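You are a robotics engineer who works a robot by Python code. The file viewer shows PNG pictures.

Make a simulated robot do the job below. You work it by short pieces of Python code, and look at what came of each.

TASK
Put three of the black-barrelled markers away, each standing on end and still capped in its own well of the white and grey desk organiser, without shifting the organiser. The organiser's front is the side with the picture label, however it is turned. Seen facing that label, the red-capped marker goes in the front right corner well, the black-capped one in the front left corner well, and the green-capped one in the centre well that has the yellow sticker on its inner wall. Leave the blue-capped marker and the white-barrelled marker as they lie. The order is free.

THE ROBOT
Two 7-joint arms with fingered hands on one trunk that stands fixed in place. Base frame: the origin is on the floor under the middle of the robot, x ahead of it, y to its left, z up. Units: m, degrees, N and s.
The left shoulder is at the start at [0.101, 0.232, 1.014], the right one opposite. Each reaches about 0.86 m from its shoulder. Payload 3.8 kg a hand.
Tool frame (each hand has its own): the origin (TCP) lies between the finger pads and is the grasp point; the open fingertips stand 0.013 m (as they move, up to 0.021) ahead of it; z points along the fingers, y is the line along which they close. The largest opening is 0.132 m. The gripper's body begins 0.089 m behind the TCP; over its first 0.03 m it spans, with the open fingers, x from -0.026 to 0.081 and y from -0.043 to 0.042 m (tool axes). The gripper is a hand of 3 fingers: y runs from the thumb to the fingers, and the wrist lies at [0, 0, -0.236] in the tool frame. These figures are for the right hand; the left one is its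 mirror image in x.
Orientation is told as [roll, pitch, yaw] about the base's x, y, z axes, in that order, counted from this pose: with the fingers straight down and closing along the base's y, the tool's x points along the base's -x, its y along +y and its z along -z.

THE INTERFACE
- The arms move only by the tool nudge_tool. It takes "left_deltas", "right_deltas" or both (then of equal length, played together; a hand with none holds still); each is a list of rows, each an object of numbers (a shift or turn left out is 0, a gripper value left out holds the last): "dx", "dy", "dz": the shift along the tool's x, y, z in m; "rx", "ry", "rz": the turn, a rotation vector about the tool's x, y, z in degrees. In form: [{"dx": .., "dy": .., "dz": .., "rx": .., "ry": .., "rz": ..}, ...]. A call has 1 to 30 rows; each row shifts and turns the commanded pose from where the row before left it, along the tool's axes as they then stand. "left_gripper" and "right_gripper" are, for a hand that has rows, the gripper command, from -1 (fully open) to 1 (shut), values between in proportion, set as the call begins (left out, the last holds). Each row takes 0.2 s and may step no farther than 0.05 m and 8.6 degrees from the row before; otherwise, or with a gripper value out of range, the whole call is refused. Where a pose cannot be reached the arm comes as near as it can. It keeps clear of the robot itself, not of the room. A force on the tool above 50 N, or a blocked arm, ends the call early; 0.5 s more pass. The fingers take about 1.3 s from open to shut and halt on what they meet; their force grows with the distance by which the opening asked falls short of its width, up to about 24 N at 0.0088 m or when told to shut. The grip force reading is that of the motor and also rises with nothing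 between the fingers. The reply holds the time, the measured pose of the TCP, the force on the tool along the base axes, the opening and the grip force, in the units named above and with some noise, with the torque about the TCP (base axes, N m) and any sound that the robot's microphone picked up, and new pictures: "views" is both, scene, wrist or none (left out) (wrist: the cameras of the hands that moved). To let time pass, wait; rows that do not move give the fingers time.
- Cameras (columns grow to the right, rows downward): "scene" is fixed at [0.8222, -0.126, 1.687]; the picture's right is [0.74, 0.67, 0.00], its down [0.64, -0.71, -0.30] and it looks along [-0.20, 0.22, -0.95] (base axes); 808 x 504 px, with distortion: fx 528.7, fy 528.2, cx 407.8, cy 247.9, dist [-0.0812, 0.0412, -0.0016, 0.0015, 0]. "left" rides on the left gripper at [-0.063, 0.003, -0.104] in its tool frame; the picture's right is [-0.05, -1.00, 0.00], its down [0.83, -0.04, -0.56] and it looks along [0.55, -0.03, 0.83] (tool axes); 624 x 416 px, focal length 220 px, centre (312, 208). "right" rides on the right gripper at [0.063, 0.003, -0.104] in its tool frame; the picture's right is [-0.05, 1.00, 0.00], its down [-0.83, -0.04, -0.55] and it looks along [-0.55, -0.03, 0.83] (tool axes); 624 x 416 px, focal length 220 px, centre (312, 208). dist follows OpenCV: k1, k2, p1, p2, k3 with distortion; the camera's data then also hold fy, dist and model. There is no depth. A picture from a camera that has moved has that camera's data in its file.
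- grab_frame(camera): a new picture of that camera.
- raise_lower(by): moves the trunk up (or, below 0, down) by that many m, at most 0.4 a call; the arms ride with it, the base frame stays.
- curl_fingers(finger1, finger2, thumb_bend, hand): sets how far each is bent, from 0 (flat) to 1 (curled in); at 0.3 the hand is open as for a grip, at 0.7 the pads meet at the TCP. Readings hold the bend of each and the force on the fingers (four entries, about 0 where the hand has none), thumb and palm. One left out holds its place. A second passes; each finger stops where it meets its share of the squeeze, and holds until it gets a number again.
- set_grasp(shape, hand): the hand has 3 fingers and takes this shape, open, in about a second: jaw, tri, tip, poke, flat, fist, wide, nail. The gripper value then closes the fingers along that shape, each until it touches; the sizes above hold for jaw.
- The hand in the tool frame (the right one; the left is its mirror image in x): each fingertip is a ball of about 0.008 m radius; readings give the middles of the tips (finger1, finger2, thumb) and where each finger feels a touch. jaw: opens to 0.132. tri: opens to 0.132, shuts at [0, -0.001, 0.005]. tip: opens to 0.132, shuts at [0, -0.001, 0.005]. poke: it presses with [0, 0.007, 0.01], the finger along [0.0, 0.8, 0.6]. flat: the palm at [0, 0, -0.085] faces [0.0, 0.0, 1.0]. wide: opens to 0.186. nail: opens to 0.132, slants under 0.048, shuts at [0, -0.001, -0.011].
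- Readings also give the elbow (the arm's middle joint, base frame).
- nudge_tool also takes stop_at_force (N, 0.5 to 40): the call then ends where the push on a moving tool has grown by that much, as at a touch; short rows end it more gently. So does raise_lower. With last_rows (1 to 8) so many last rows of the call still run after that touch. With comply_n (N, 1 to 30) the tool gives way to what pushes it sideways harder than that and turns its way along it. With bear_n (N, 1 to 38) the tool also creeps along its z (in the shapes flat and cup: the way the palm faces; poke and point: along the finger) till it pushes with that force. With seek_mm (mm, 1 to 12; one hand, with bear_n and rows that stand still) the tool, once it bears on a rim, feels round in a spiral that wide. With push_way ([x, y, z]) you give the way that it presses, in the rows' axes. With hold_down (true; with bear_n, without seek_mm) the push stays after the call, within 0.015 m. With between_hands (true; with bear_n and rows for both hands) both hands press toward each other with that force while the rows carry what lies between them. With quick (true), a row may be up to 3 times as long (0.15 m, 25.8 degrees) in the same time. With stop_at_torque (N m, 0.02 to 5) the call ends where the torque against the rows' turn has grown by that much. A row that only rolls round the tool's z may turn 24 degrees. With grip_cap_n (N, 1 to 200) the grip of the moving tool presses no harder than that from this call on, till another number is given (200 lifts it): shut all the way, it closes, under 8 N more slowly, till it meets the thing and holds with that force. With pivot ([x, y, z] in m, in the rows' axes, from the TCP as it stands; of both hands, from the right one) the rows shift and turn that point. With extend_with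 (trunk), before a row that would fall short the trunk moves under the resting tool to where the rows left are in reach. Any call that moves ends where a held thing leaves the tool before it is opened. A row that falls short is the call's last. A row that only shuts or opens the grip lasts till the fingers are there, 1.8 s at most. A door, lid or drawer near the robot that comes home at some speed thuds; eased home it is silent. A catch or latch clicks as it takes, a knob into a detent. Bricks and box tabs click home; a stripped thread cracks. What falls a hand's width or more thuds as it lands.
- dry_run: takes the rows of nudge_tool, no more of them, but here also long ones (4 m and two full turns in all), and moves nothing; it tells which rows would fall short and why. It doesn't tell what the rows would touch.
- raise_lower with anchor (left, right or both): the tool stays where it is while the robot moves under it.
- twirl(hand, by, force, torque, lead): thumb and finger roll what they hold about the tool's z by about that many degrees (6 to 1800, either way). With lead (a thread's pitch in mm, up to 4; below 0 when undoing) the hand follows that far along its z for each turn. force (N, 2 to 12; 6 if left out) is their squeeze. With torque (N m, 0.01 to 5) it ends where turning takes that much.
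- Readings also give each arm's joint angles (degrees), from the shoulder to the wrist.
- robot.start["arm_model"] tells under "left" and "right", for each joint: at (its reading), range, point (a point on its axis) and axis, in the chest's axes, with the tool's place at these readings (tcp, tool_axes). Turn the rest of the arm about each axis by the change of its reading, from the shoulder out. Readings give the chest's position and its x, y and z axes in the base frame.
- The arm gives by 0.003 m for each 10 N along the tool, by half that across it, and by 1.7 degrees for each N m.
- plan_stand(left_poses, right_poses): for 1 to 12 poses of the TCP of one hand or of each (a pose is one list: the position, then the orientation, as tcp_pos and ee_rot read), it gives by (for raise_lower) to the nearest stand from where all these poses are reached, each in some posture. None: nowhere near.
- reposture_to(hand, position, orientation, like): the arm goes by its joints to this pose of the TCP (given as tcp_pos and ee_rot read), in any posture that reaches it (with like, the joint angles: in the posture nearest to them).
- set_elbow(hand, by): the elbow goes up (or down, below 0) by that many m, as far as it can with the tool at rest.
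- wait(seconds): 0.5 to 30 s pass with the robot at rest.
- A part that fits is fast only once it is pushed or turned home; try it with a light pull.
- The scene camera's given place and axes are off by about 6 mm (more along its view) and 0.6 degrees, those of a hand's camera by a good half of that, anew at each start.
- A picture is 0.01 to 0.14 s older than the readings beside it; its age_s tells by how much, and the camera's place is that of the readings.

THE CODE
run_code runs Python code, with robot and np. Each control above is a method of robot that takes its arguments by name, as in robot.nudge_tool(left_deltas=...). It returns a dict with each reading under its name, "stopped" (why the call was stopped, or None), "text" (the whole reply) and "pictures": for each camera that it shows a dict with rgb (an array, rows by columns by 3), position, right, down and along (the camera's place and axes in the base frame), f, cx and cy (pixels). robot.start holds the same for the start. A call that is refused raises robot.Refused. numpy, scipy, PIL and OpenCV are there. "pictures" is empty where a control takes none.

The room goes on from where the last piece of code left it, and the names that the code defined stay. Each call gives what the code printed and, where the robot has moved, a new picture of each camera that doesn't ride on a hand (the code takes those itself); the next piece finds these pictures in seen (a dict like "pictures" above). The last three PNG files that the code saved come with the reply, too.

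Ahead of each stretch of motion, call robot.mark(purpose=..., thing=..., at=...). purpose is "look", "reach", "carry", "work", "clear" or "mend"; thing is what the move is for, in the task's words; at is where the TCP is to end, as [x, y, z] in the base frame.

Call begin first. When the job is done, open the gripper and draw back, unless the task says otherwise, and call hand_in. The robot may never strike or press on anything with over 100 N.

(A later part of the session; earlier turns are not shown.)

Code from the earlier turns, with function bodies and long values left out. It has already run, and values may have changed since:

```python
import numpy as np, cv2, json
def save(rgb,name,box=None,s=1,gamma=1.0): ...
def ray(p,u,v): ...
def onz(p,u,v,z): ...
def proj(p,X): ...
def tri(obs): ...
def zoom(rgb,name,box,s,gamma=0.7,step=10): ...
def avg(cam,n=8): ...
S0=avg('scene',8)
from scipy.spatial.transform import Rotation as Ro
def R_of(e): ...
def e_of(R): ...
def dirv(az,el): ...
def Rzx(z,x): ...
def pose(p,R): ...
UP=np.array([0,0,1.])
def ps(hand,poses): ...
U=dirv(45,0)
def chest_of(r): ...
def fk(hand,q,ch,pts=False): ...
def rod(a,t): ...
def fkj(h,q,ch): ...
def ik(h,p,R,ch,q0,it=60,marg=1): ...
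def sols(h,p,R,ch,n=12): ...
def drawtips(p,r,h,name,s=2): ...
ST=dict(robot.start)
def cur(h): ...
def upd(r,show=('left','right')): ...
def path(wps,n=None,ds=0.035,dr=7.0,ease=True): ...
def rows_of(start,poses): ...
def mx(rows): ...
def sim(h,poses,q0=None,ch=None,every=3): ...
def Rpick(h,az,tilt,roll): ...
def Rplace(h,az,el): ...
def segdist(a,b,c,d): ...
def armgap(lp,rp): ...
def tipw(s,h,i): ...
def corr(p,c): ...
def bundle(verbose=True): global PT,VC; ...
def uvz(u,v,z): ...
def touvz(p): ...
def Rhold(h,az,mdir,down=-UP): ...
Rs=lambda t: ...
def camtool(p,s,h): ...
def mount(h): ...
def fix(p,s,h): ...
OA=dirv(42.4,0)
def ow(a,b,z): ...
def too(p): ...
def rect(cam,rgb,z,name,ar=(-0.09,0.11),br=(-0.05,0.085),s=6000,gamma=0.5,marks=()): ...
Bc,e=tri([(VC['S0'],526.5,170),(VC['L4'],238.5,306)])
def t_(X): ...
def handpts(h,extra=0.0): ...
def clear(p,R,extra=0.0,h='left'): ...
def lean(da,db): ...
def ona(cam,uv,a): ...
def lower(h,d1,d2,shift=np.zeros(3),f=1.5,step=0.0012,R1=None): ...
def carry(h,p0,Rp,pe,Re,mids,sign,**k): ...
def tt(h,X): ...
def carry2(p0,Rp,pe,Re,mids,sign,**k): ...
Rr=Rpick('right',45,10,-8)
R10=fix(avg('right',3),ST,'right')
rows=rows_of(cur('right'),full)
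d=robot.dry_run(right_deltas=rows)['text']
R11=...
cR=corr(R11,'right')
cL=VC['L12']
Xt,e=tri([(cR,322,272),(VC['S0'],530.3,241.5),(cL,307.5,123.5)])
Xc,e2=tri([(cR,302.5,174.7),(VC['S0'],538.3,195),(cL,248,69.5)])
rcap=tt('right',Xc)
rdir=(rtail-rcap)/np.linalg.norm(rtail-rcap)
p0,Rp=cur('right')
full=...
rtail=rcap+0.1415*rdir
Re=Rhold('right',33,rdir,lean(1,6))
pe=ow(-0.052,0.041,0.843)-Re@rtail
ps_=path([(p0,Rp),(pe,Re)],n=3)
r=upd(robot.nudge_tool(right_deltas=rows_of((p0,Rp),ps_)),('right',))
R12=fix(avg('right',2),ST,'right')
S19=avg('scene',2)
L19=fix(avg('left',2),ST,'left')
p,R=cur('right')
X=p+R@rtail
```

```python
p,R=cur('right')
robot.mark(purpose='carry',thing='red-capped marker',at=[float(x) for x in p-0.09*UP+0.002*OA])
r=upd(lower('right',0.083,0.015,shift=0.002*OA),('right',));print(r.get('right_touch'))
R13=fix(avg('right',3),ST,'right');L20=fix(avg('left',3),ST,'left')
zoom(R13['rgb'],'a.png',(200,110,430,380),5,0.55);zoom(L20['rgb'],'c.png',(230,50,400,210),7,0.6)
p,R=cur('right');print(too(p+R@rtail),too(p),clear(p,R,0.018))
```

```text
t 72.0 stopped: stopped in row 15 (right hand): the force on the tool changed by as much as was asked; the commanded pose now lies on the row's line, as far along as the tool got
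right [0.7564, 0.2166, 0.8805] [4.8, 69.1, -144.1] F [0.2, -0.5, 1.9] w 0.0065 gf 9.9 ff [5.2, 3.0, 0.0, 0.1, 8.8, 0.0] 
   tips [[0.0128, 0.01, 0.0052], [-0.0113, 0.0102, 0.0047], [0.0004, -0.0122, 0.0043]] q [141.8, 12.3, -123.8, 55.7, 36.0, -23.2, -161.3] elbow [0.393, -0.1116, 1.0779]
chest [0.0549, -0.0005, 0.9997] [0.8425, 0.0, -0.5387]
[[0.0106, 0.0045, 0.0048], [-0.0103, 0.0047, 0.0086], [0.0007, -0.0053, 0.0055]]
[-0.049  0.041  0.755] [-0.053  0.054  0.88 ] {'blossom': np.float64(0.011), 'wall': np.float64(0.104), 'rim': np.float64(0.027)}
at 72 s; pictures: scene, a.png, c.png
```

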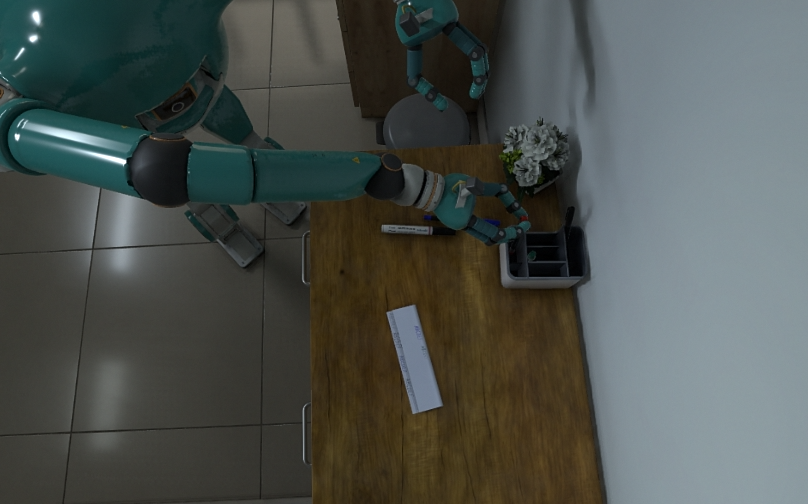

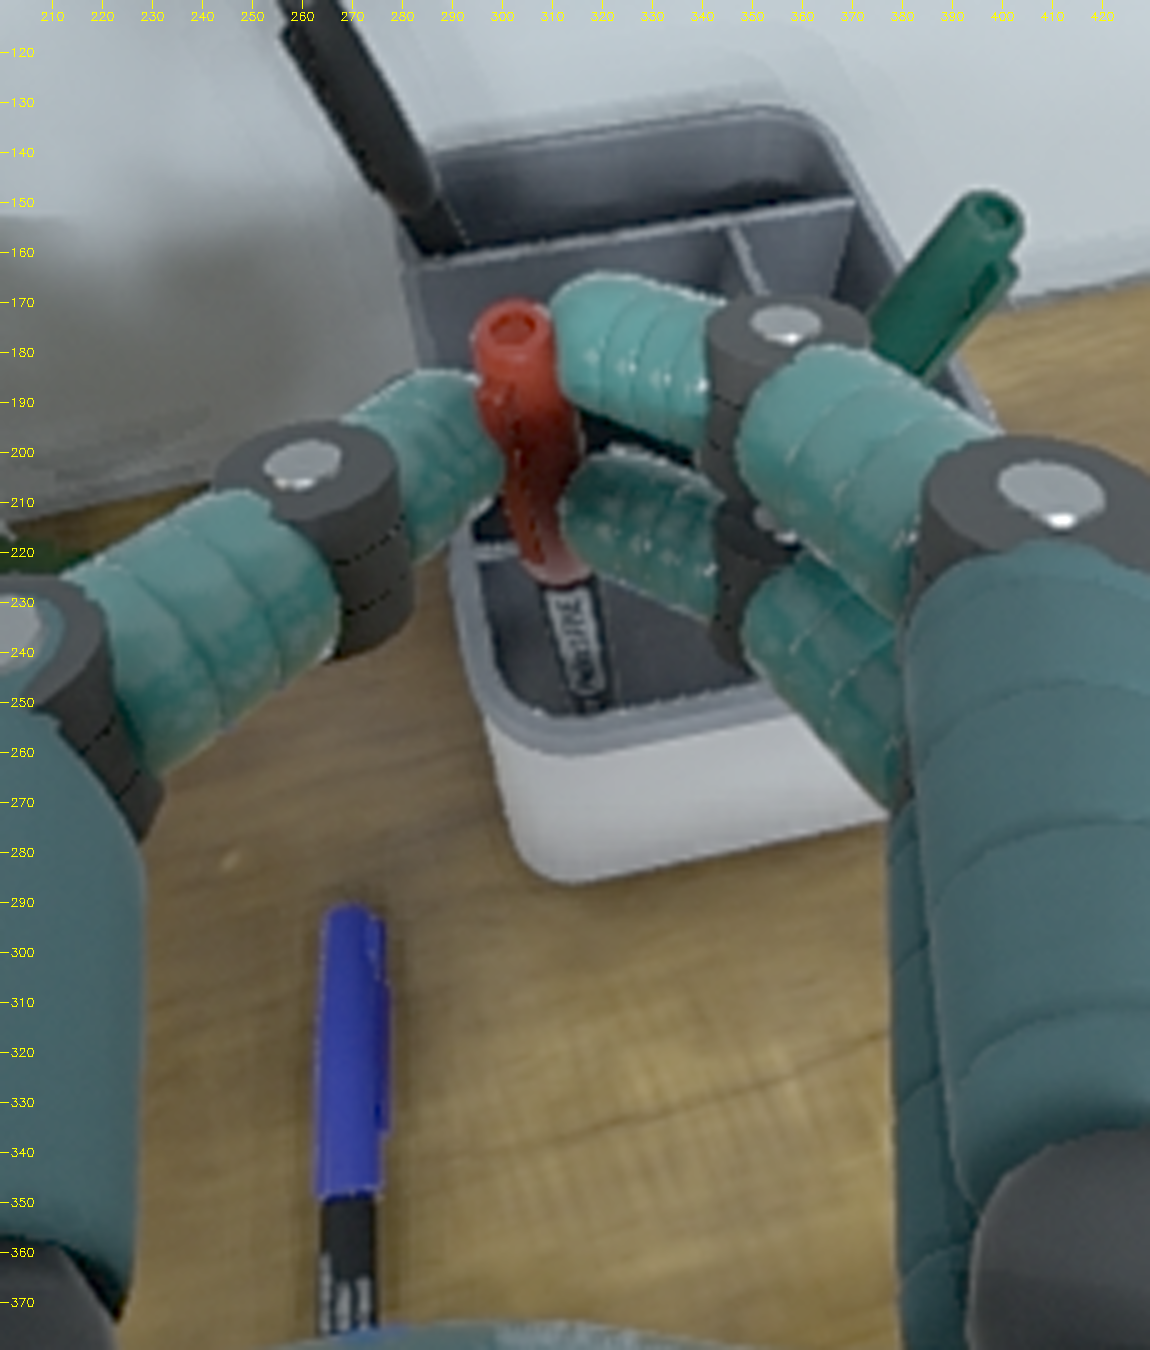

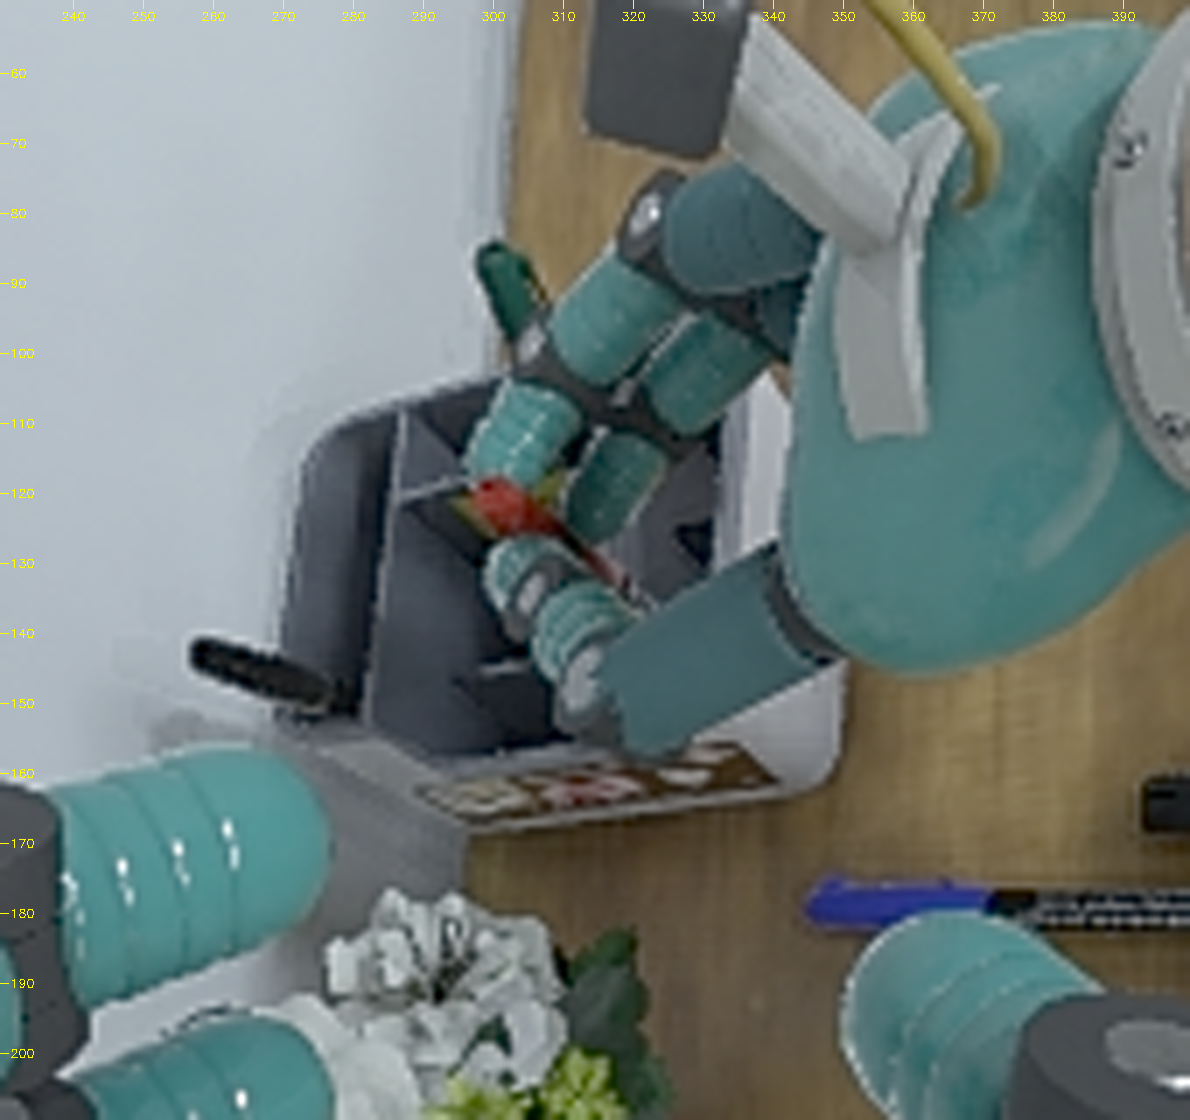

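```python
p,R=cur('right')
robot.mark(purpose='clear',thing='red-capped marker',at=[float(x) for x in p-0.06*R[:,2]])
r=upd(robot.nudge_tool(right_deltas=[dict()],right_gripper=0.32),('right',))
R14=fix(avg('right',3),ST,'right');L21=fix(avg('left',3),ST,'left');S21=avg('scene',3)
zoom(R14['rgb'],'a.png',(200,110,430,380),5,0.55);zoom(L21['rgb'],'c.png',(230,50,400,210),7,0.6);zoom(S21['rgb'],'b.png',(470,170,590,290),8,0.5)
```

```text
t 73.3 stopped: None
right [0.7569, 0.219, 0.8792] [4.8, 69.1, -144.1] F [-0.2, -0.8, -0.2] w 0.0449 gf 0.1 ff [0.0, 0.0, 0.1, 0.0, 0.0, 0.0] 
   tips [[0.0122, 0.029, 0.0065], [-0.0126, 0.0298, 0.0053], [0.0001, -0.0312, 0.0042]] q [141.8, 12.0, -123.9, 55.3, 36.5, -23.0, -161.5] elbow [0.3947, -0.1089, 1.0751]
chest [0.055, -0.0005, 0.9997] [0.8424, 0.0, -0.5388]
at 73 s; pictures: scene, a.png, c.png, b.png
```

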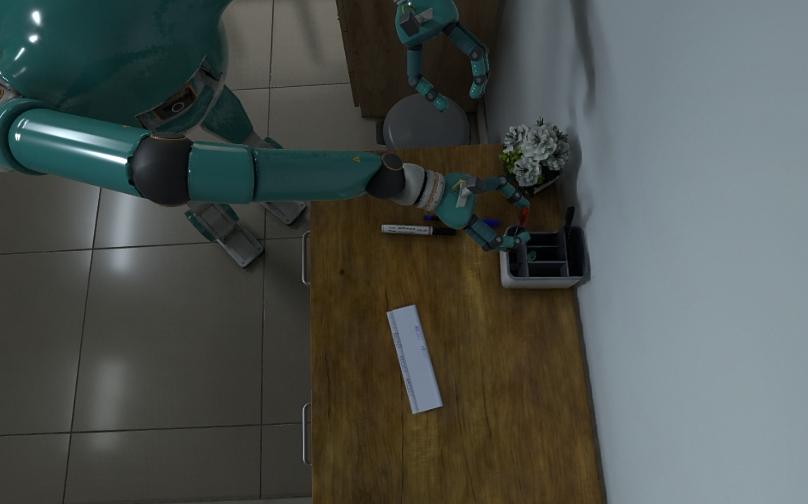

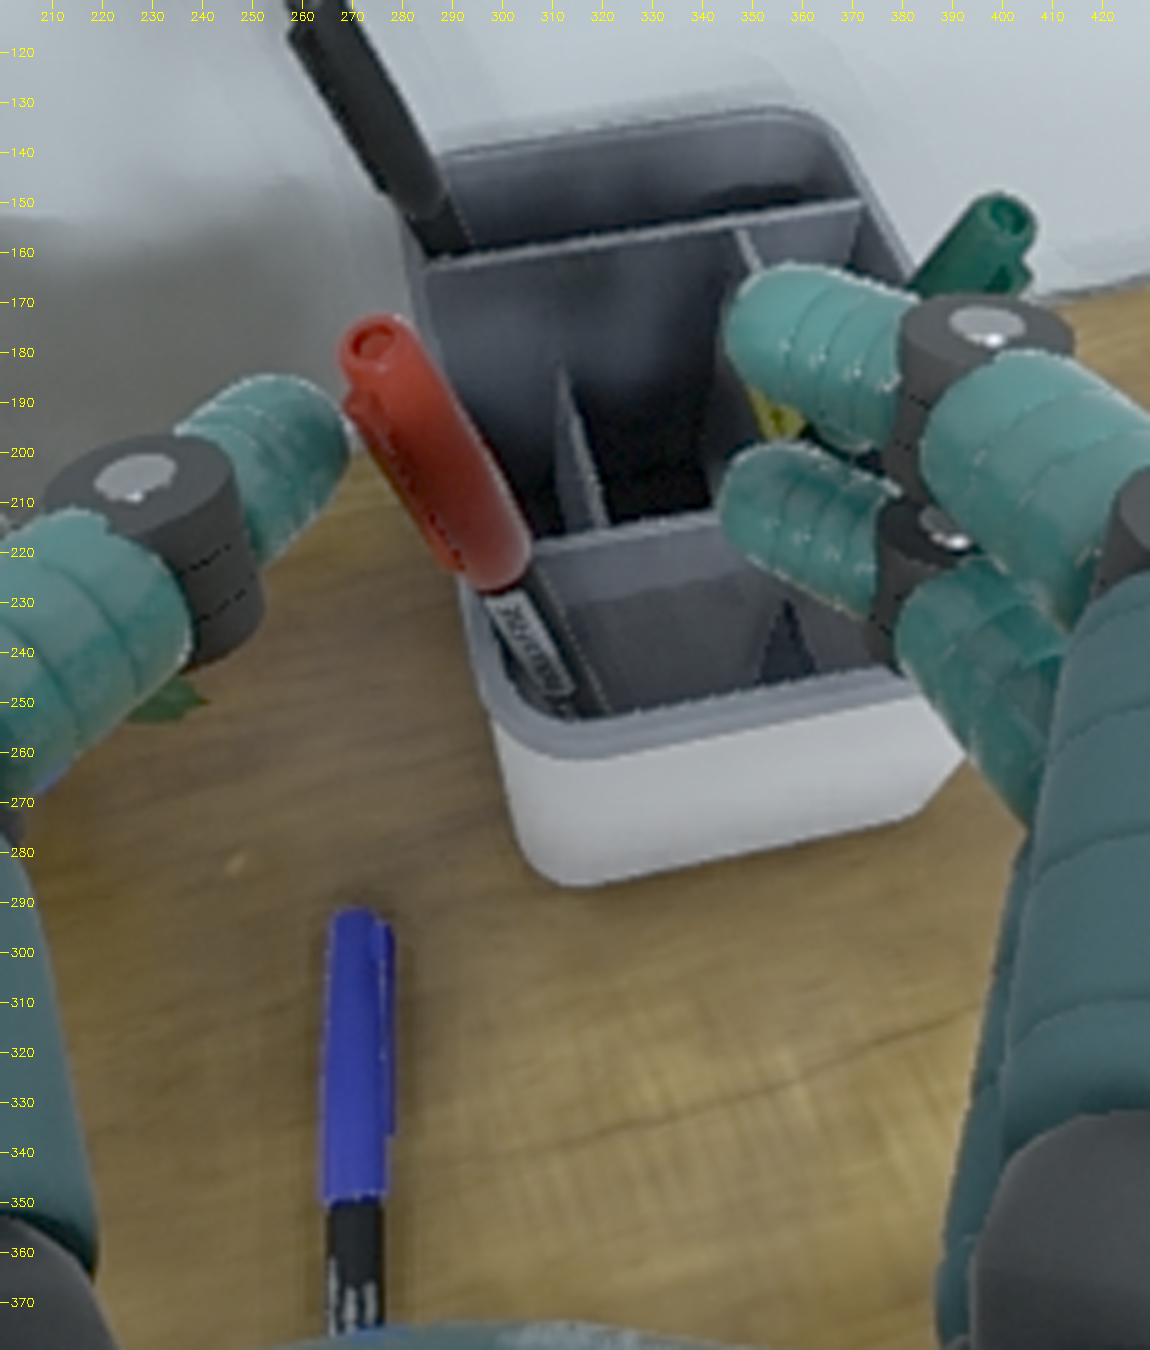

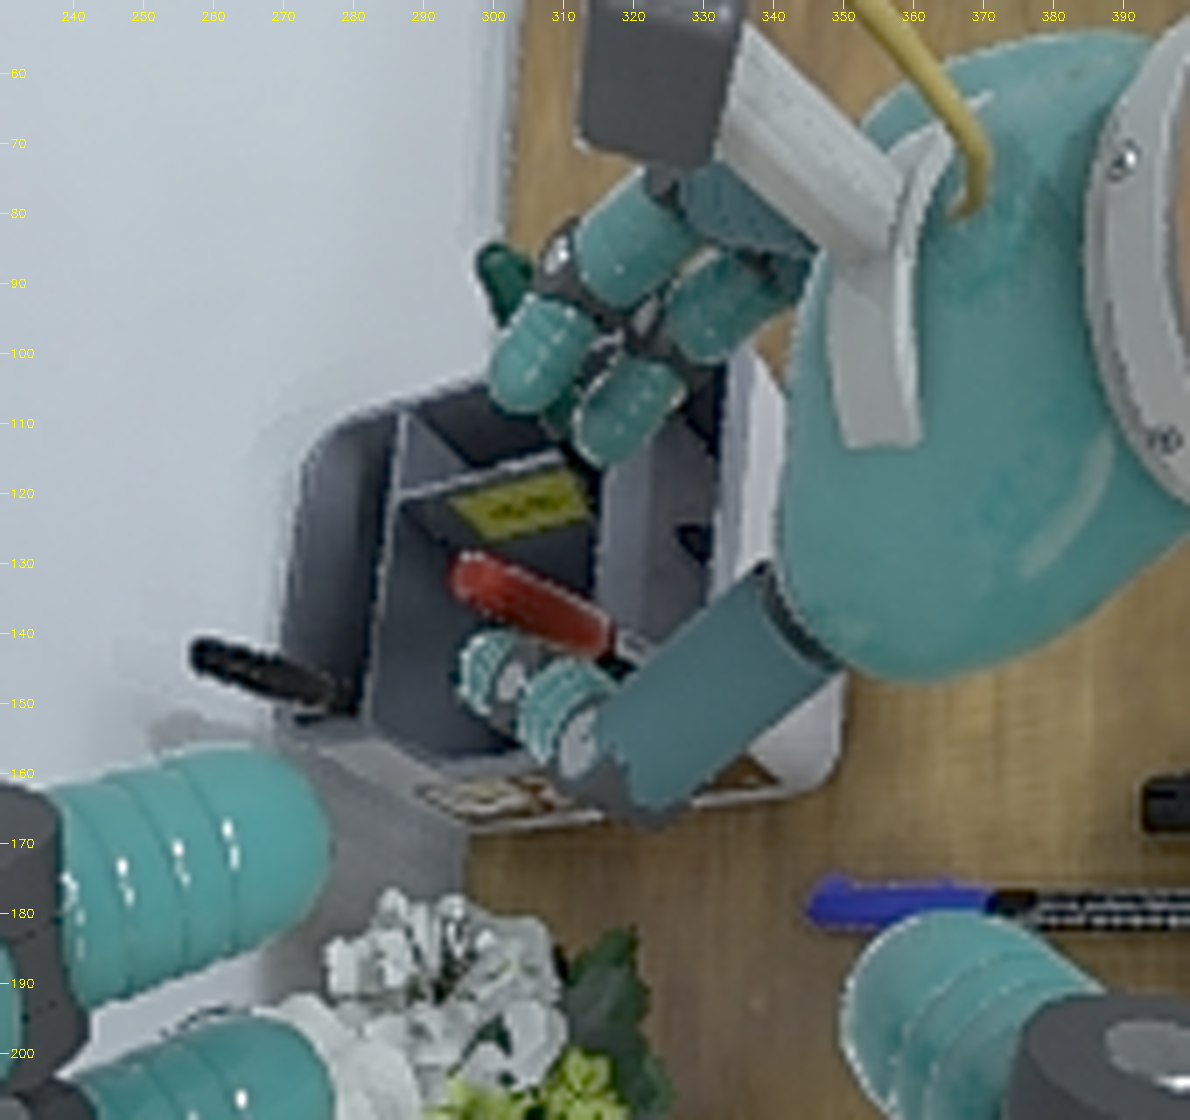

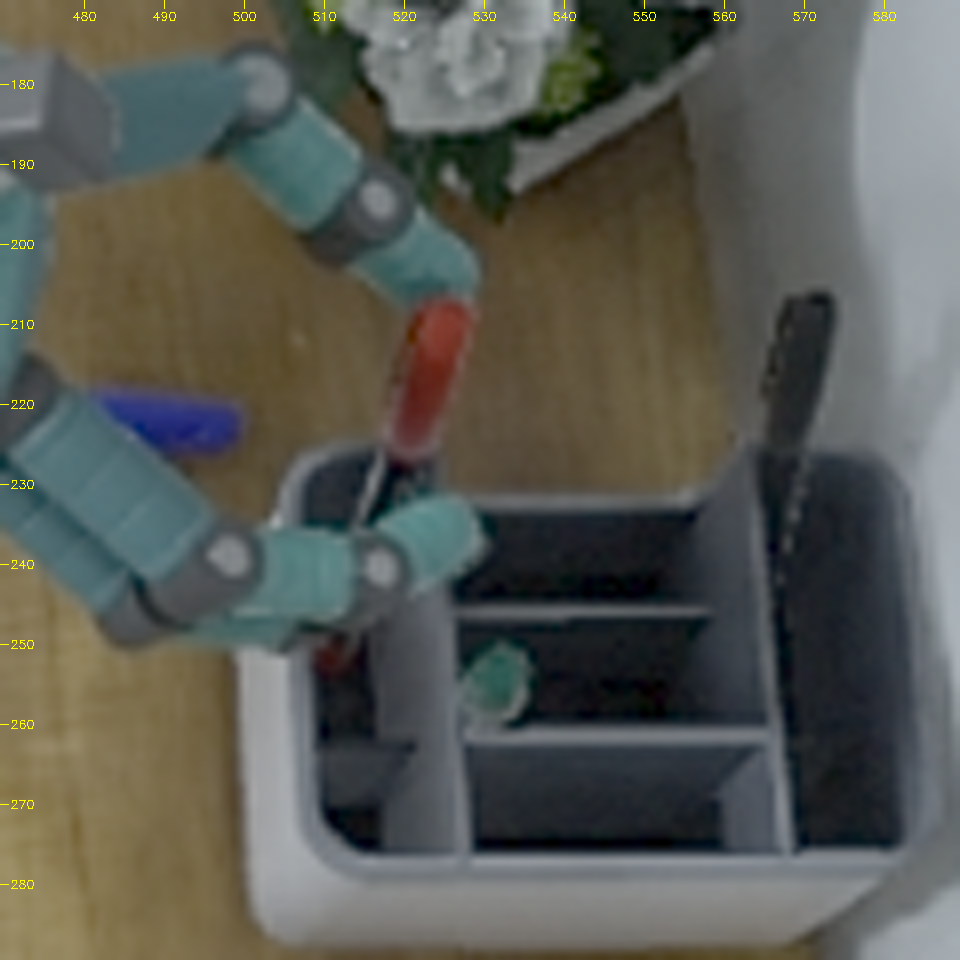

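```python
p0,Rp=cur('right')
w1=p0+Rp@np.array([0.0,-0.003,-0.018]);w2=p0+Rp@np.array([0.004,-0.001,-0.055])
a=path([(p0,Rp),(w1,Rp)],n=2)+path([(w1,Rp),(w2,Rp)],n=2)
rv=Ro.from_matrix(Rr@Rp.T).as_rotvec()
if rv[2]>0: ang=np.linalg.norm(rv);rv=rv/ang*(ang-2*np.pi)
f=lambda t:Ro.from_rotvec(rv*t).as_matrix()@Rp
pe=np.array([0.60,0.0,0.95])
b=path([(w2,Rp),(np.array([0.67,0.125,0.925]),f(0.1)),(pe,f(0.35))],ds=0.028,dr=6.5)
rows=rows_of((p0,Rp),a+b);print(mx(rows),[clear(p,R,0.018) for p,R in a],[clear(p,R,0.045)['blossom'] for p,R in b[:4]],min(armgap([cur('left')]*len(b),b)))
d=robot.dry_run(right_deltas=rows)['text'];print(d)
if 'every row is in reach' in d:
    robot.mark(purpose='clear',thing='red-capped marker',at=[float(x) for x in pe])
    r=robot.nudge_tool(right_deltas=rows[:6]);assert r['stopped'] is None,r['text']
    r=upd(robot.nudge_tool(right_deltas=rows[6:],left_deltas=[dict()]*len(rows[6:]),right_gripper=-1,left_gripper=-1))
    S22=avg('scene',8);L22=fix(avg('left',4),ST,'left');R22=fix(avg('right',4),ST,'right')
    zoom(S22['rgb'],'a.png',(485,190,605,305),9,0.5);zoom(L22['rgb'],'b.png',(240,70,370,190),8,0.6);save(R22['rgb'],'c.png',None,2,0.8)
```

```text
Traceback (most recent call last):
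  File "code50", line 10, in <module>
    rows=rows_of((p0,Rp),a+b);print(mx(rows),[clear(p,R,0.018) for p,R in a],[clear(p,R,0.045)['blossom'] for p,R in b[:4]],min(armgap([cur('left')]*len(b),b)))
                                              ~~~~~^^^^^^^^^^^
  File "code25", line 25, in clear
    return dict(blossom=round((np.linalg.norm(X-Bc,axis=1)-r-0.028).min(),3),wall=round((0.811-X@U-r).min(),3),rim=round((X[:,2]-r-0.8325)[ins].min(),3))
                                                                                                                         ~~~~~~~~~~~~~~~~~~~~~~~~~~^^
ValueError: zero-size array to reduction operation minimum which has no identity
at 73 s; pictures: none, as the robot has not moved
```

```python
def blos(p,R,e): H=handpts('right',e);return round((np.linalg.norm(p+H[:,:3]@R.T-Bc,axis=1)-H[:,3]-0.028).min(),3)
print(mx(rows),[blos(p,R,0.018) for p,R in a+b[:2]],[blos(p,R,0.06) for p,R in b[2:]],min(armgap([cur('left')]*len(b),b)))
d=robot.dry_run(right_deltas=rows)['text'];print(d)
if 'every row is in reach' in d:
    robot.mark(purpose='clear',thing='red-capped marker',at=[float(x) for x in pe])
    r=robot.nudge_tool(right_deltas=rows[:6]);assert r['stopped'] is None,r['text']
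    r=upd(robot.nudge_tool(right_deltas=rows[6:],left_deltas=[dict()]*len(rows[6:]),right_gripper=-1,left_gripper=-1))
    S22=avg('scene',8);L22=fix(avg('left',4),ST,'left');R22=fix(avg('right',4),ST,'right')
    zoom(S22['rgb'],'a.png',(485,190,605,305),9,0.5);zoom(L22['rgb'],'b.png',(240,70,370,190),8,0.6);save(R22['rgb'],'c.png',None,2,0.8)
```

```text
(16, np.float64(0.026), np.float64(6.1)) [np.float64(0.013), np.float64(0.017), np.float64(0.029), np.float64(0.044), np.float64(0.055), np.float64(0.075)] [np.float64(0.076), np.float64(0.099), np.float64(0.12), np.float64(0.139), np.float64(0.159), np.float64(0.178), np.float64(0.197), np.float64(0.216), np.float64(0.23), np.float64(0.237)] 0.147
every row is in reach
right fingertips at the last pose, as now bent (base frame): [[0.6, -0.033, 0.939], [0.587, -0.018, 0.925], [0.614, 0.024, 0.962]]
t 77.5 stopped: None
left [0.5792, 0.2549, 1.0206] [42.7, -37.0, -73.1] F [0.2, -0.2, 0.3] w 0.1319 gf 0.1 ff [0.1, 0.0, 0.0, 0.0, 0.1, 0.0] 
   tips [[-0.0118, 0.0741, 0.006], [0.0126, 0.0747, 0.0061], [0.0004, -0.0747, 0.0053]] q [150.8, 103.5, -96.2, 125.3, -101.4, 54.1, -85.8] elbow [0.1981, 0.5249, 1.1161]
right [0.5991, -0.0017, 0.9494] [-38.2, 38.7, 130.3] F [0.4, -0.1, -0.3] w 0.1319 gf 0.0 ff [0.1, 0.1, 0.0, 0.0, 0.0, 0.0] 
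   tips [[0.012, 0.074, 0.0043], [-0.0121, 0.0739, 0.0051], [-0.0001, -0.0746, 0.0033]] q [152.4, 48.1, -101.2, 112.9, 62.3, -74.6, -129.3] elbow [0.3751, -0.2923, 1.1825]
chest [0.0551, -0.0006, 1.0002] [0.8427, 0.0001, -0.5384]
at 78 s; pictures: scene, a.png, b.png, c.png
```

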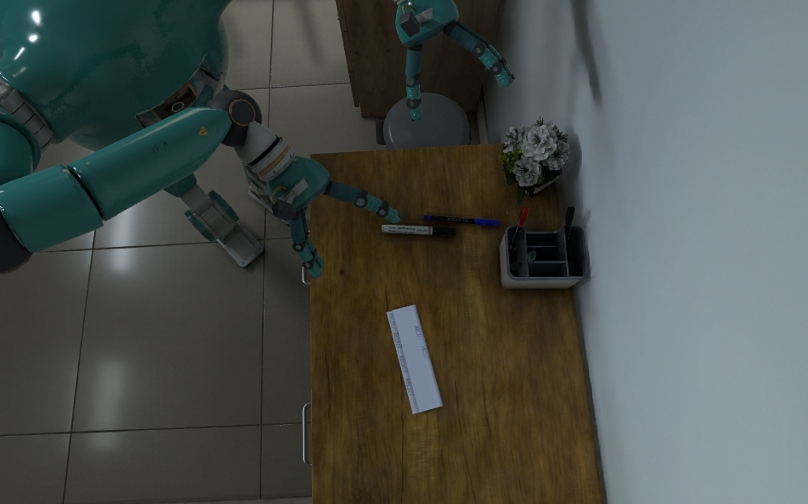

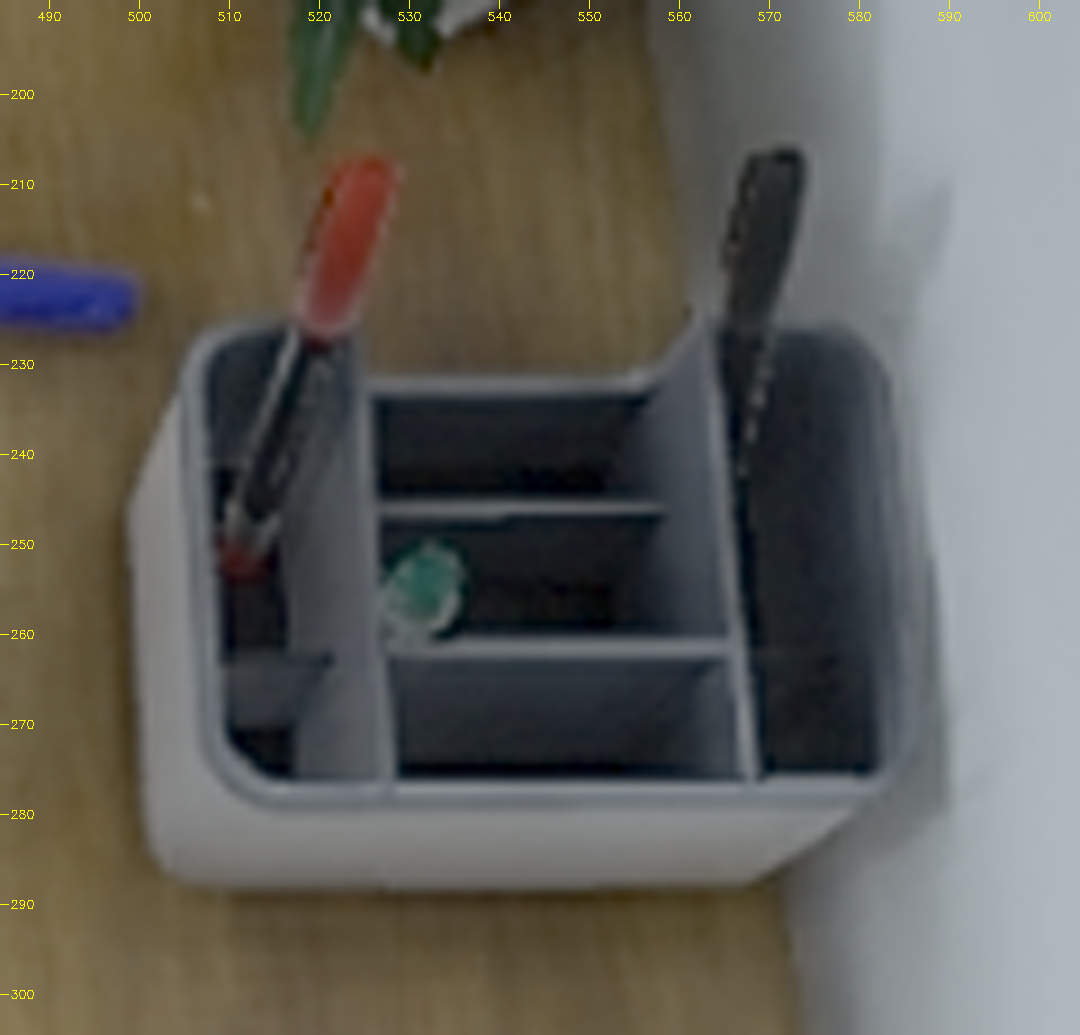

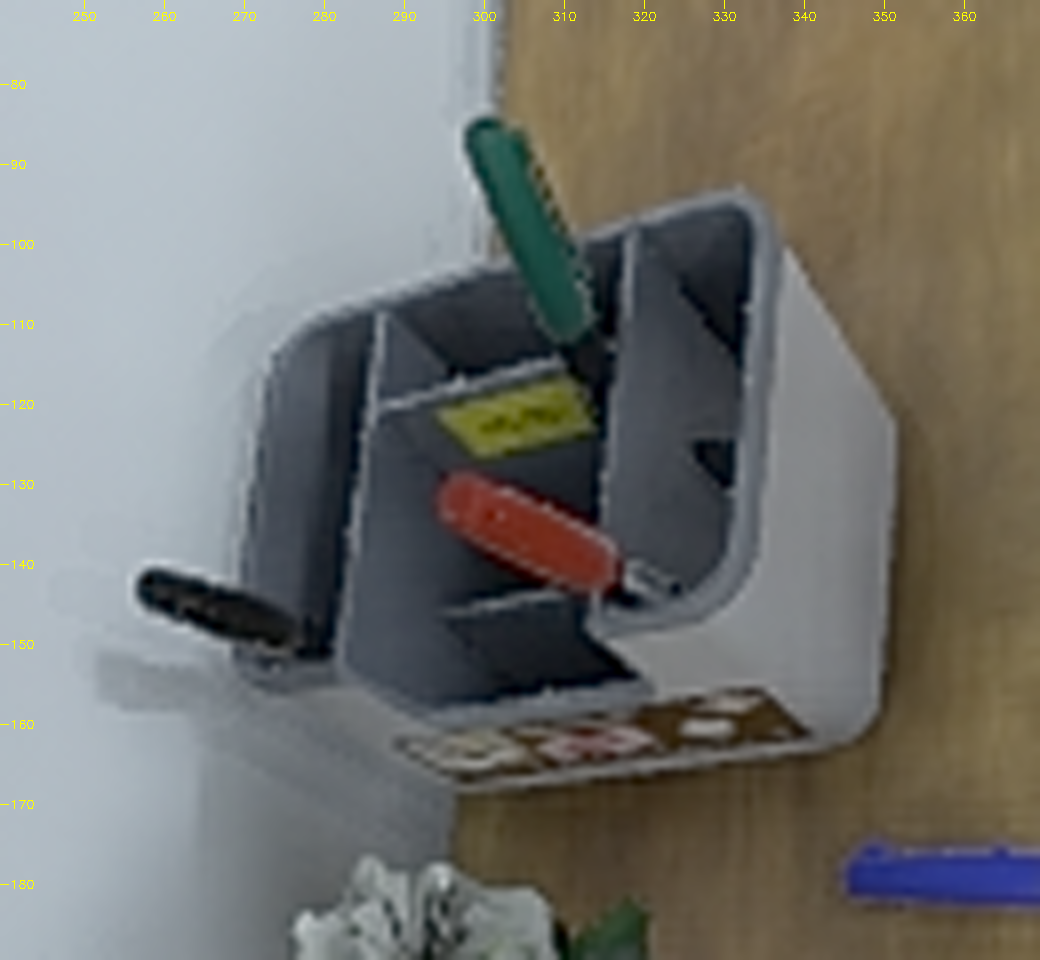

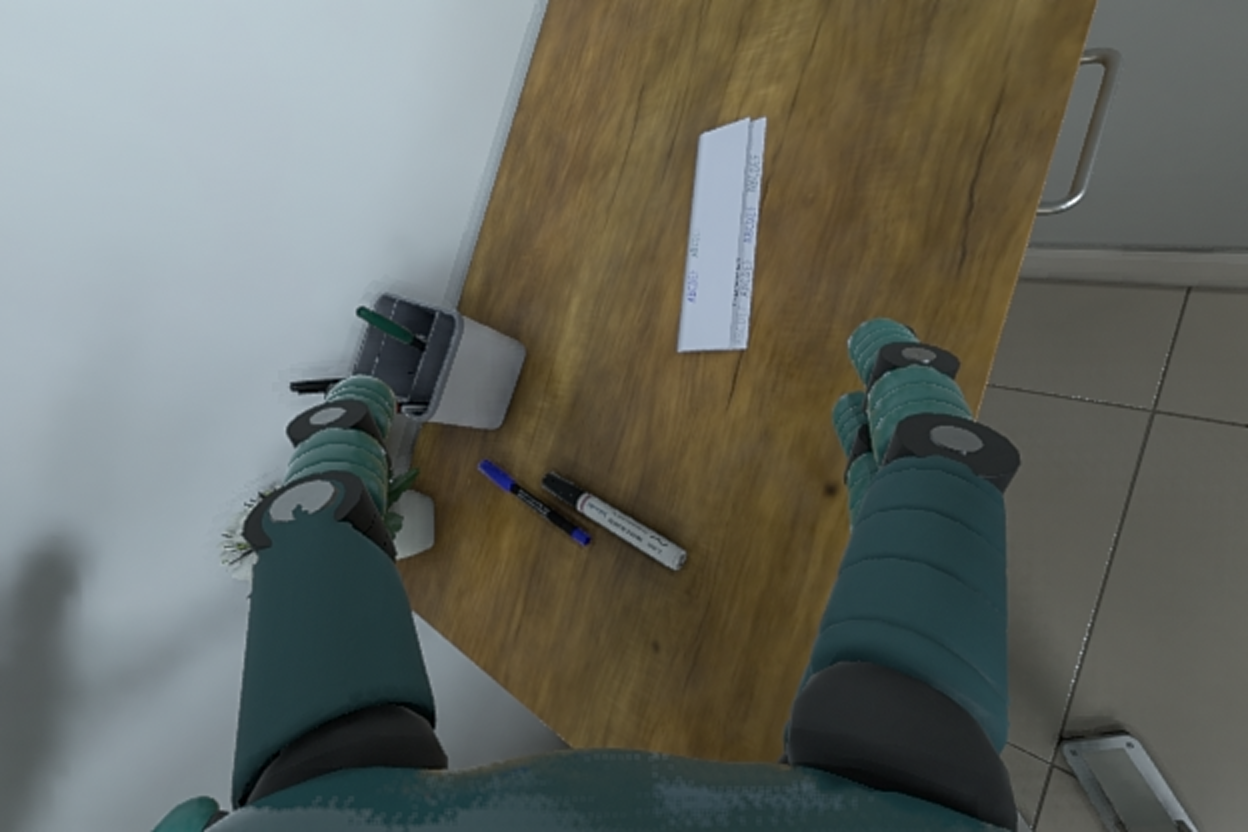

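```python
cL=corr(L22,'left')
for n,s,l in (('red',(525.3,209.5),(296.5,131.5)),('black',(570.7,208.5),(258.5,143)),('green',(531.7,253.5),(300,86.5))):
    X,e=tri([(VC['S0'],*s),(cL,*l)]);print(n,'top (a,b,z)',too(X),np.round(e,4))
g0=S0['rgb'].mean(2).astype(np.float32);g1=S22['rgb'].mean(2).astype(np.float32)
for n,(x0,y0,x1,y1) in dict(organiser=(495,262,575,293),blue=(420,210,502,226),white=(402,222,460,240),paper=(380,300,450,420),flowers=(498,115,572,200)).items():
    T=g0[y0:y1,x0:x1];m=cv2.matchTemplate(g1[y0-4:y1+4,x0-4:x1+4],T,cv2.TM_CCOEFF_NORMED);_,v,_,l=cv2.minMaxLoc(m);print(n,'shift px',l[0]-4,l[1]-4,round(v,3))
```

```text
red top (a,b,z) [-0.043  0.071  0.892] [0.001 0.001]
black top (a,b,z) [0.033 0.073 0.889] [0.001 0.001]
green top (a,b,z) [-0.038 -0.004  0.89 ] [0. 0.]
organiser shift px 0 0 0.984
blue shift px 0 0 0.956
white shift px 0 0 0.991
paper shift px 0 0 0.984
flowers shift px 0 0 0.929
at 78 s; pictures: none, as the robot has not moved
```

Request:
hand_in()

```text
Handed in.
```

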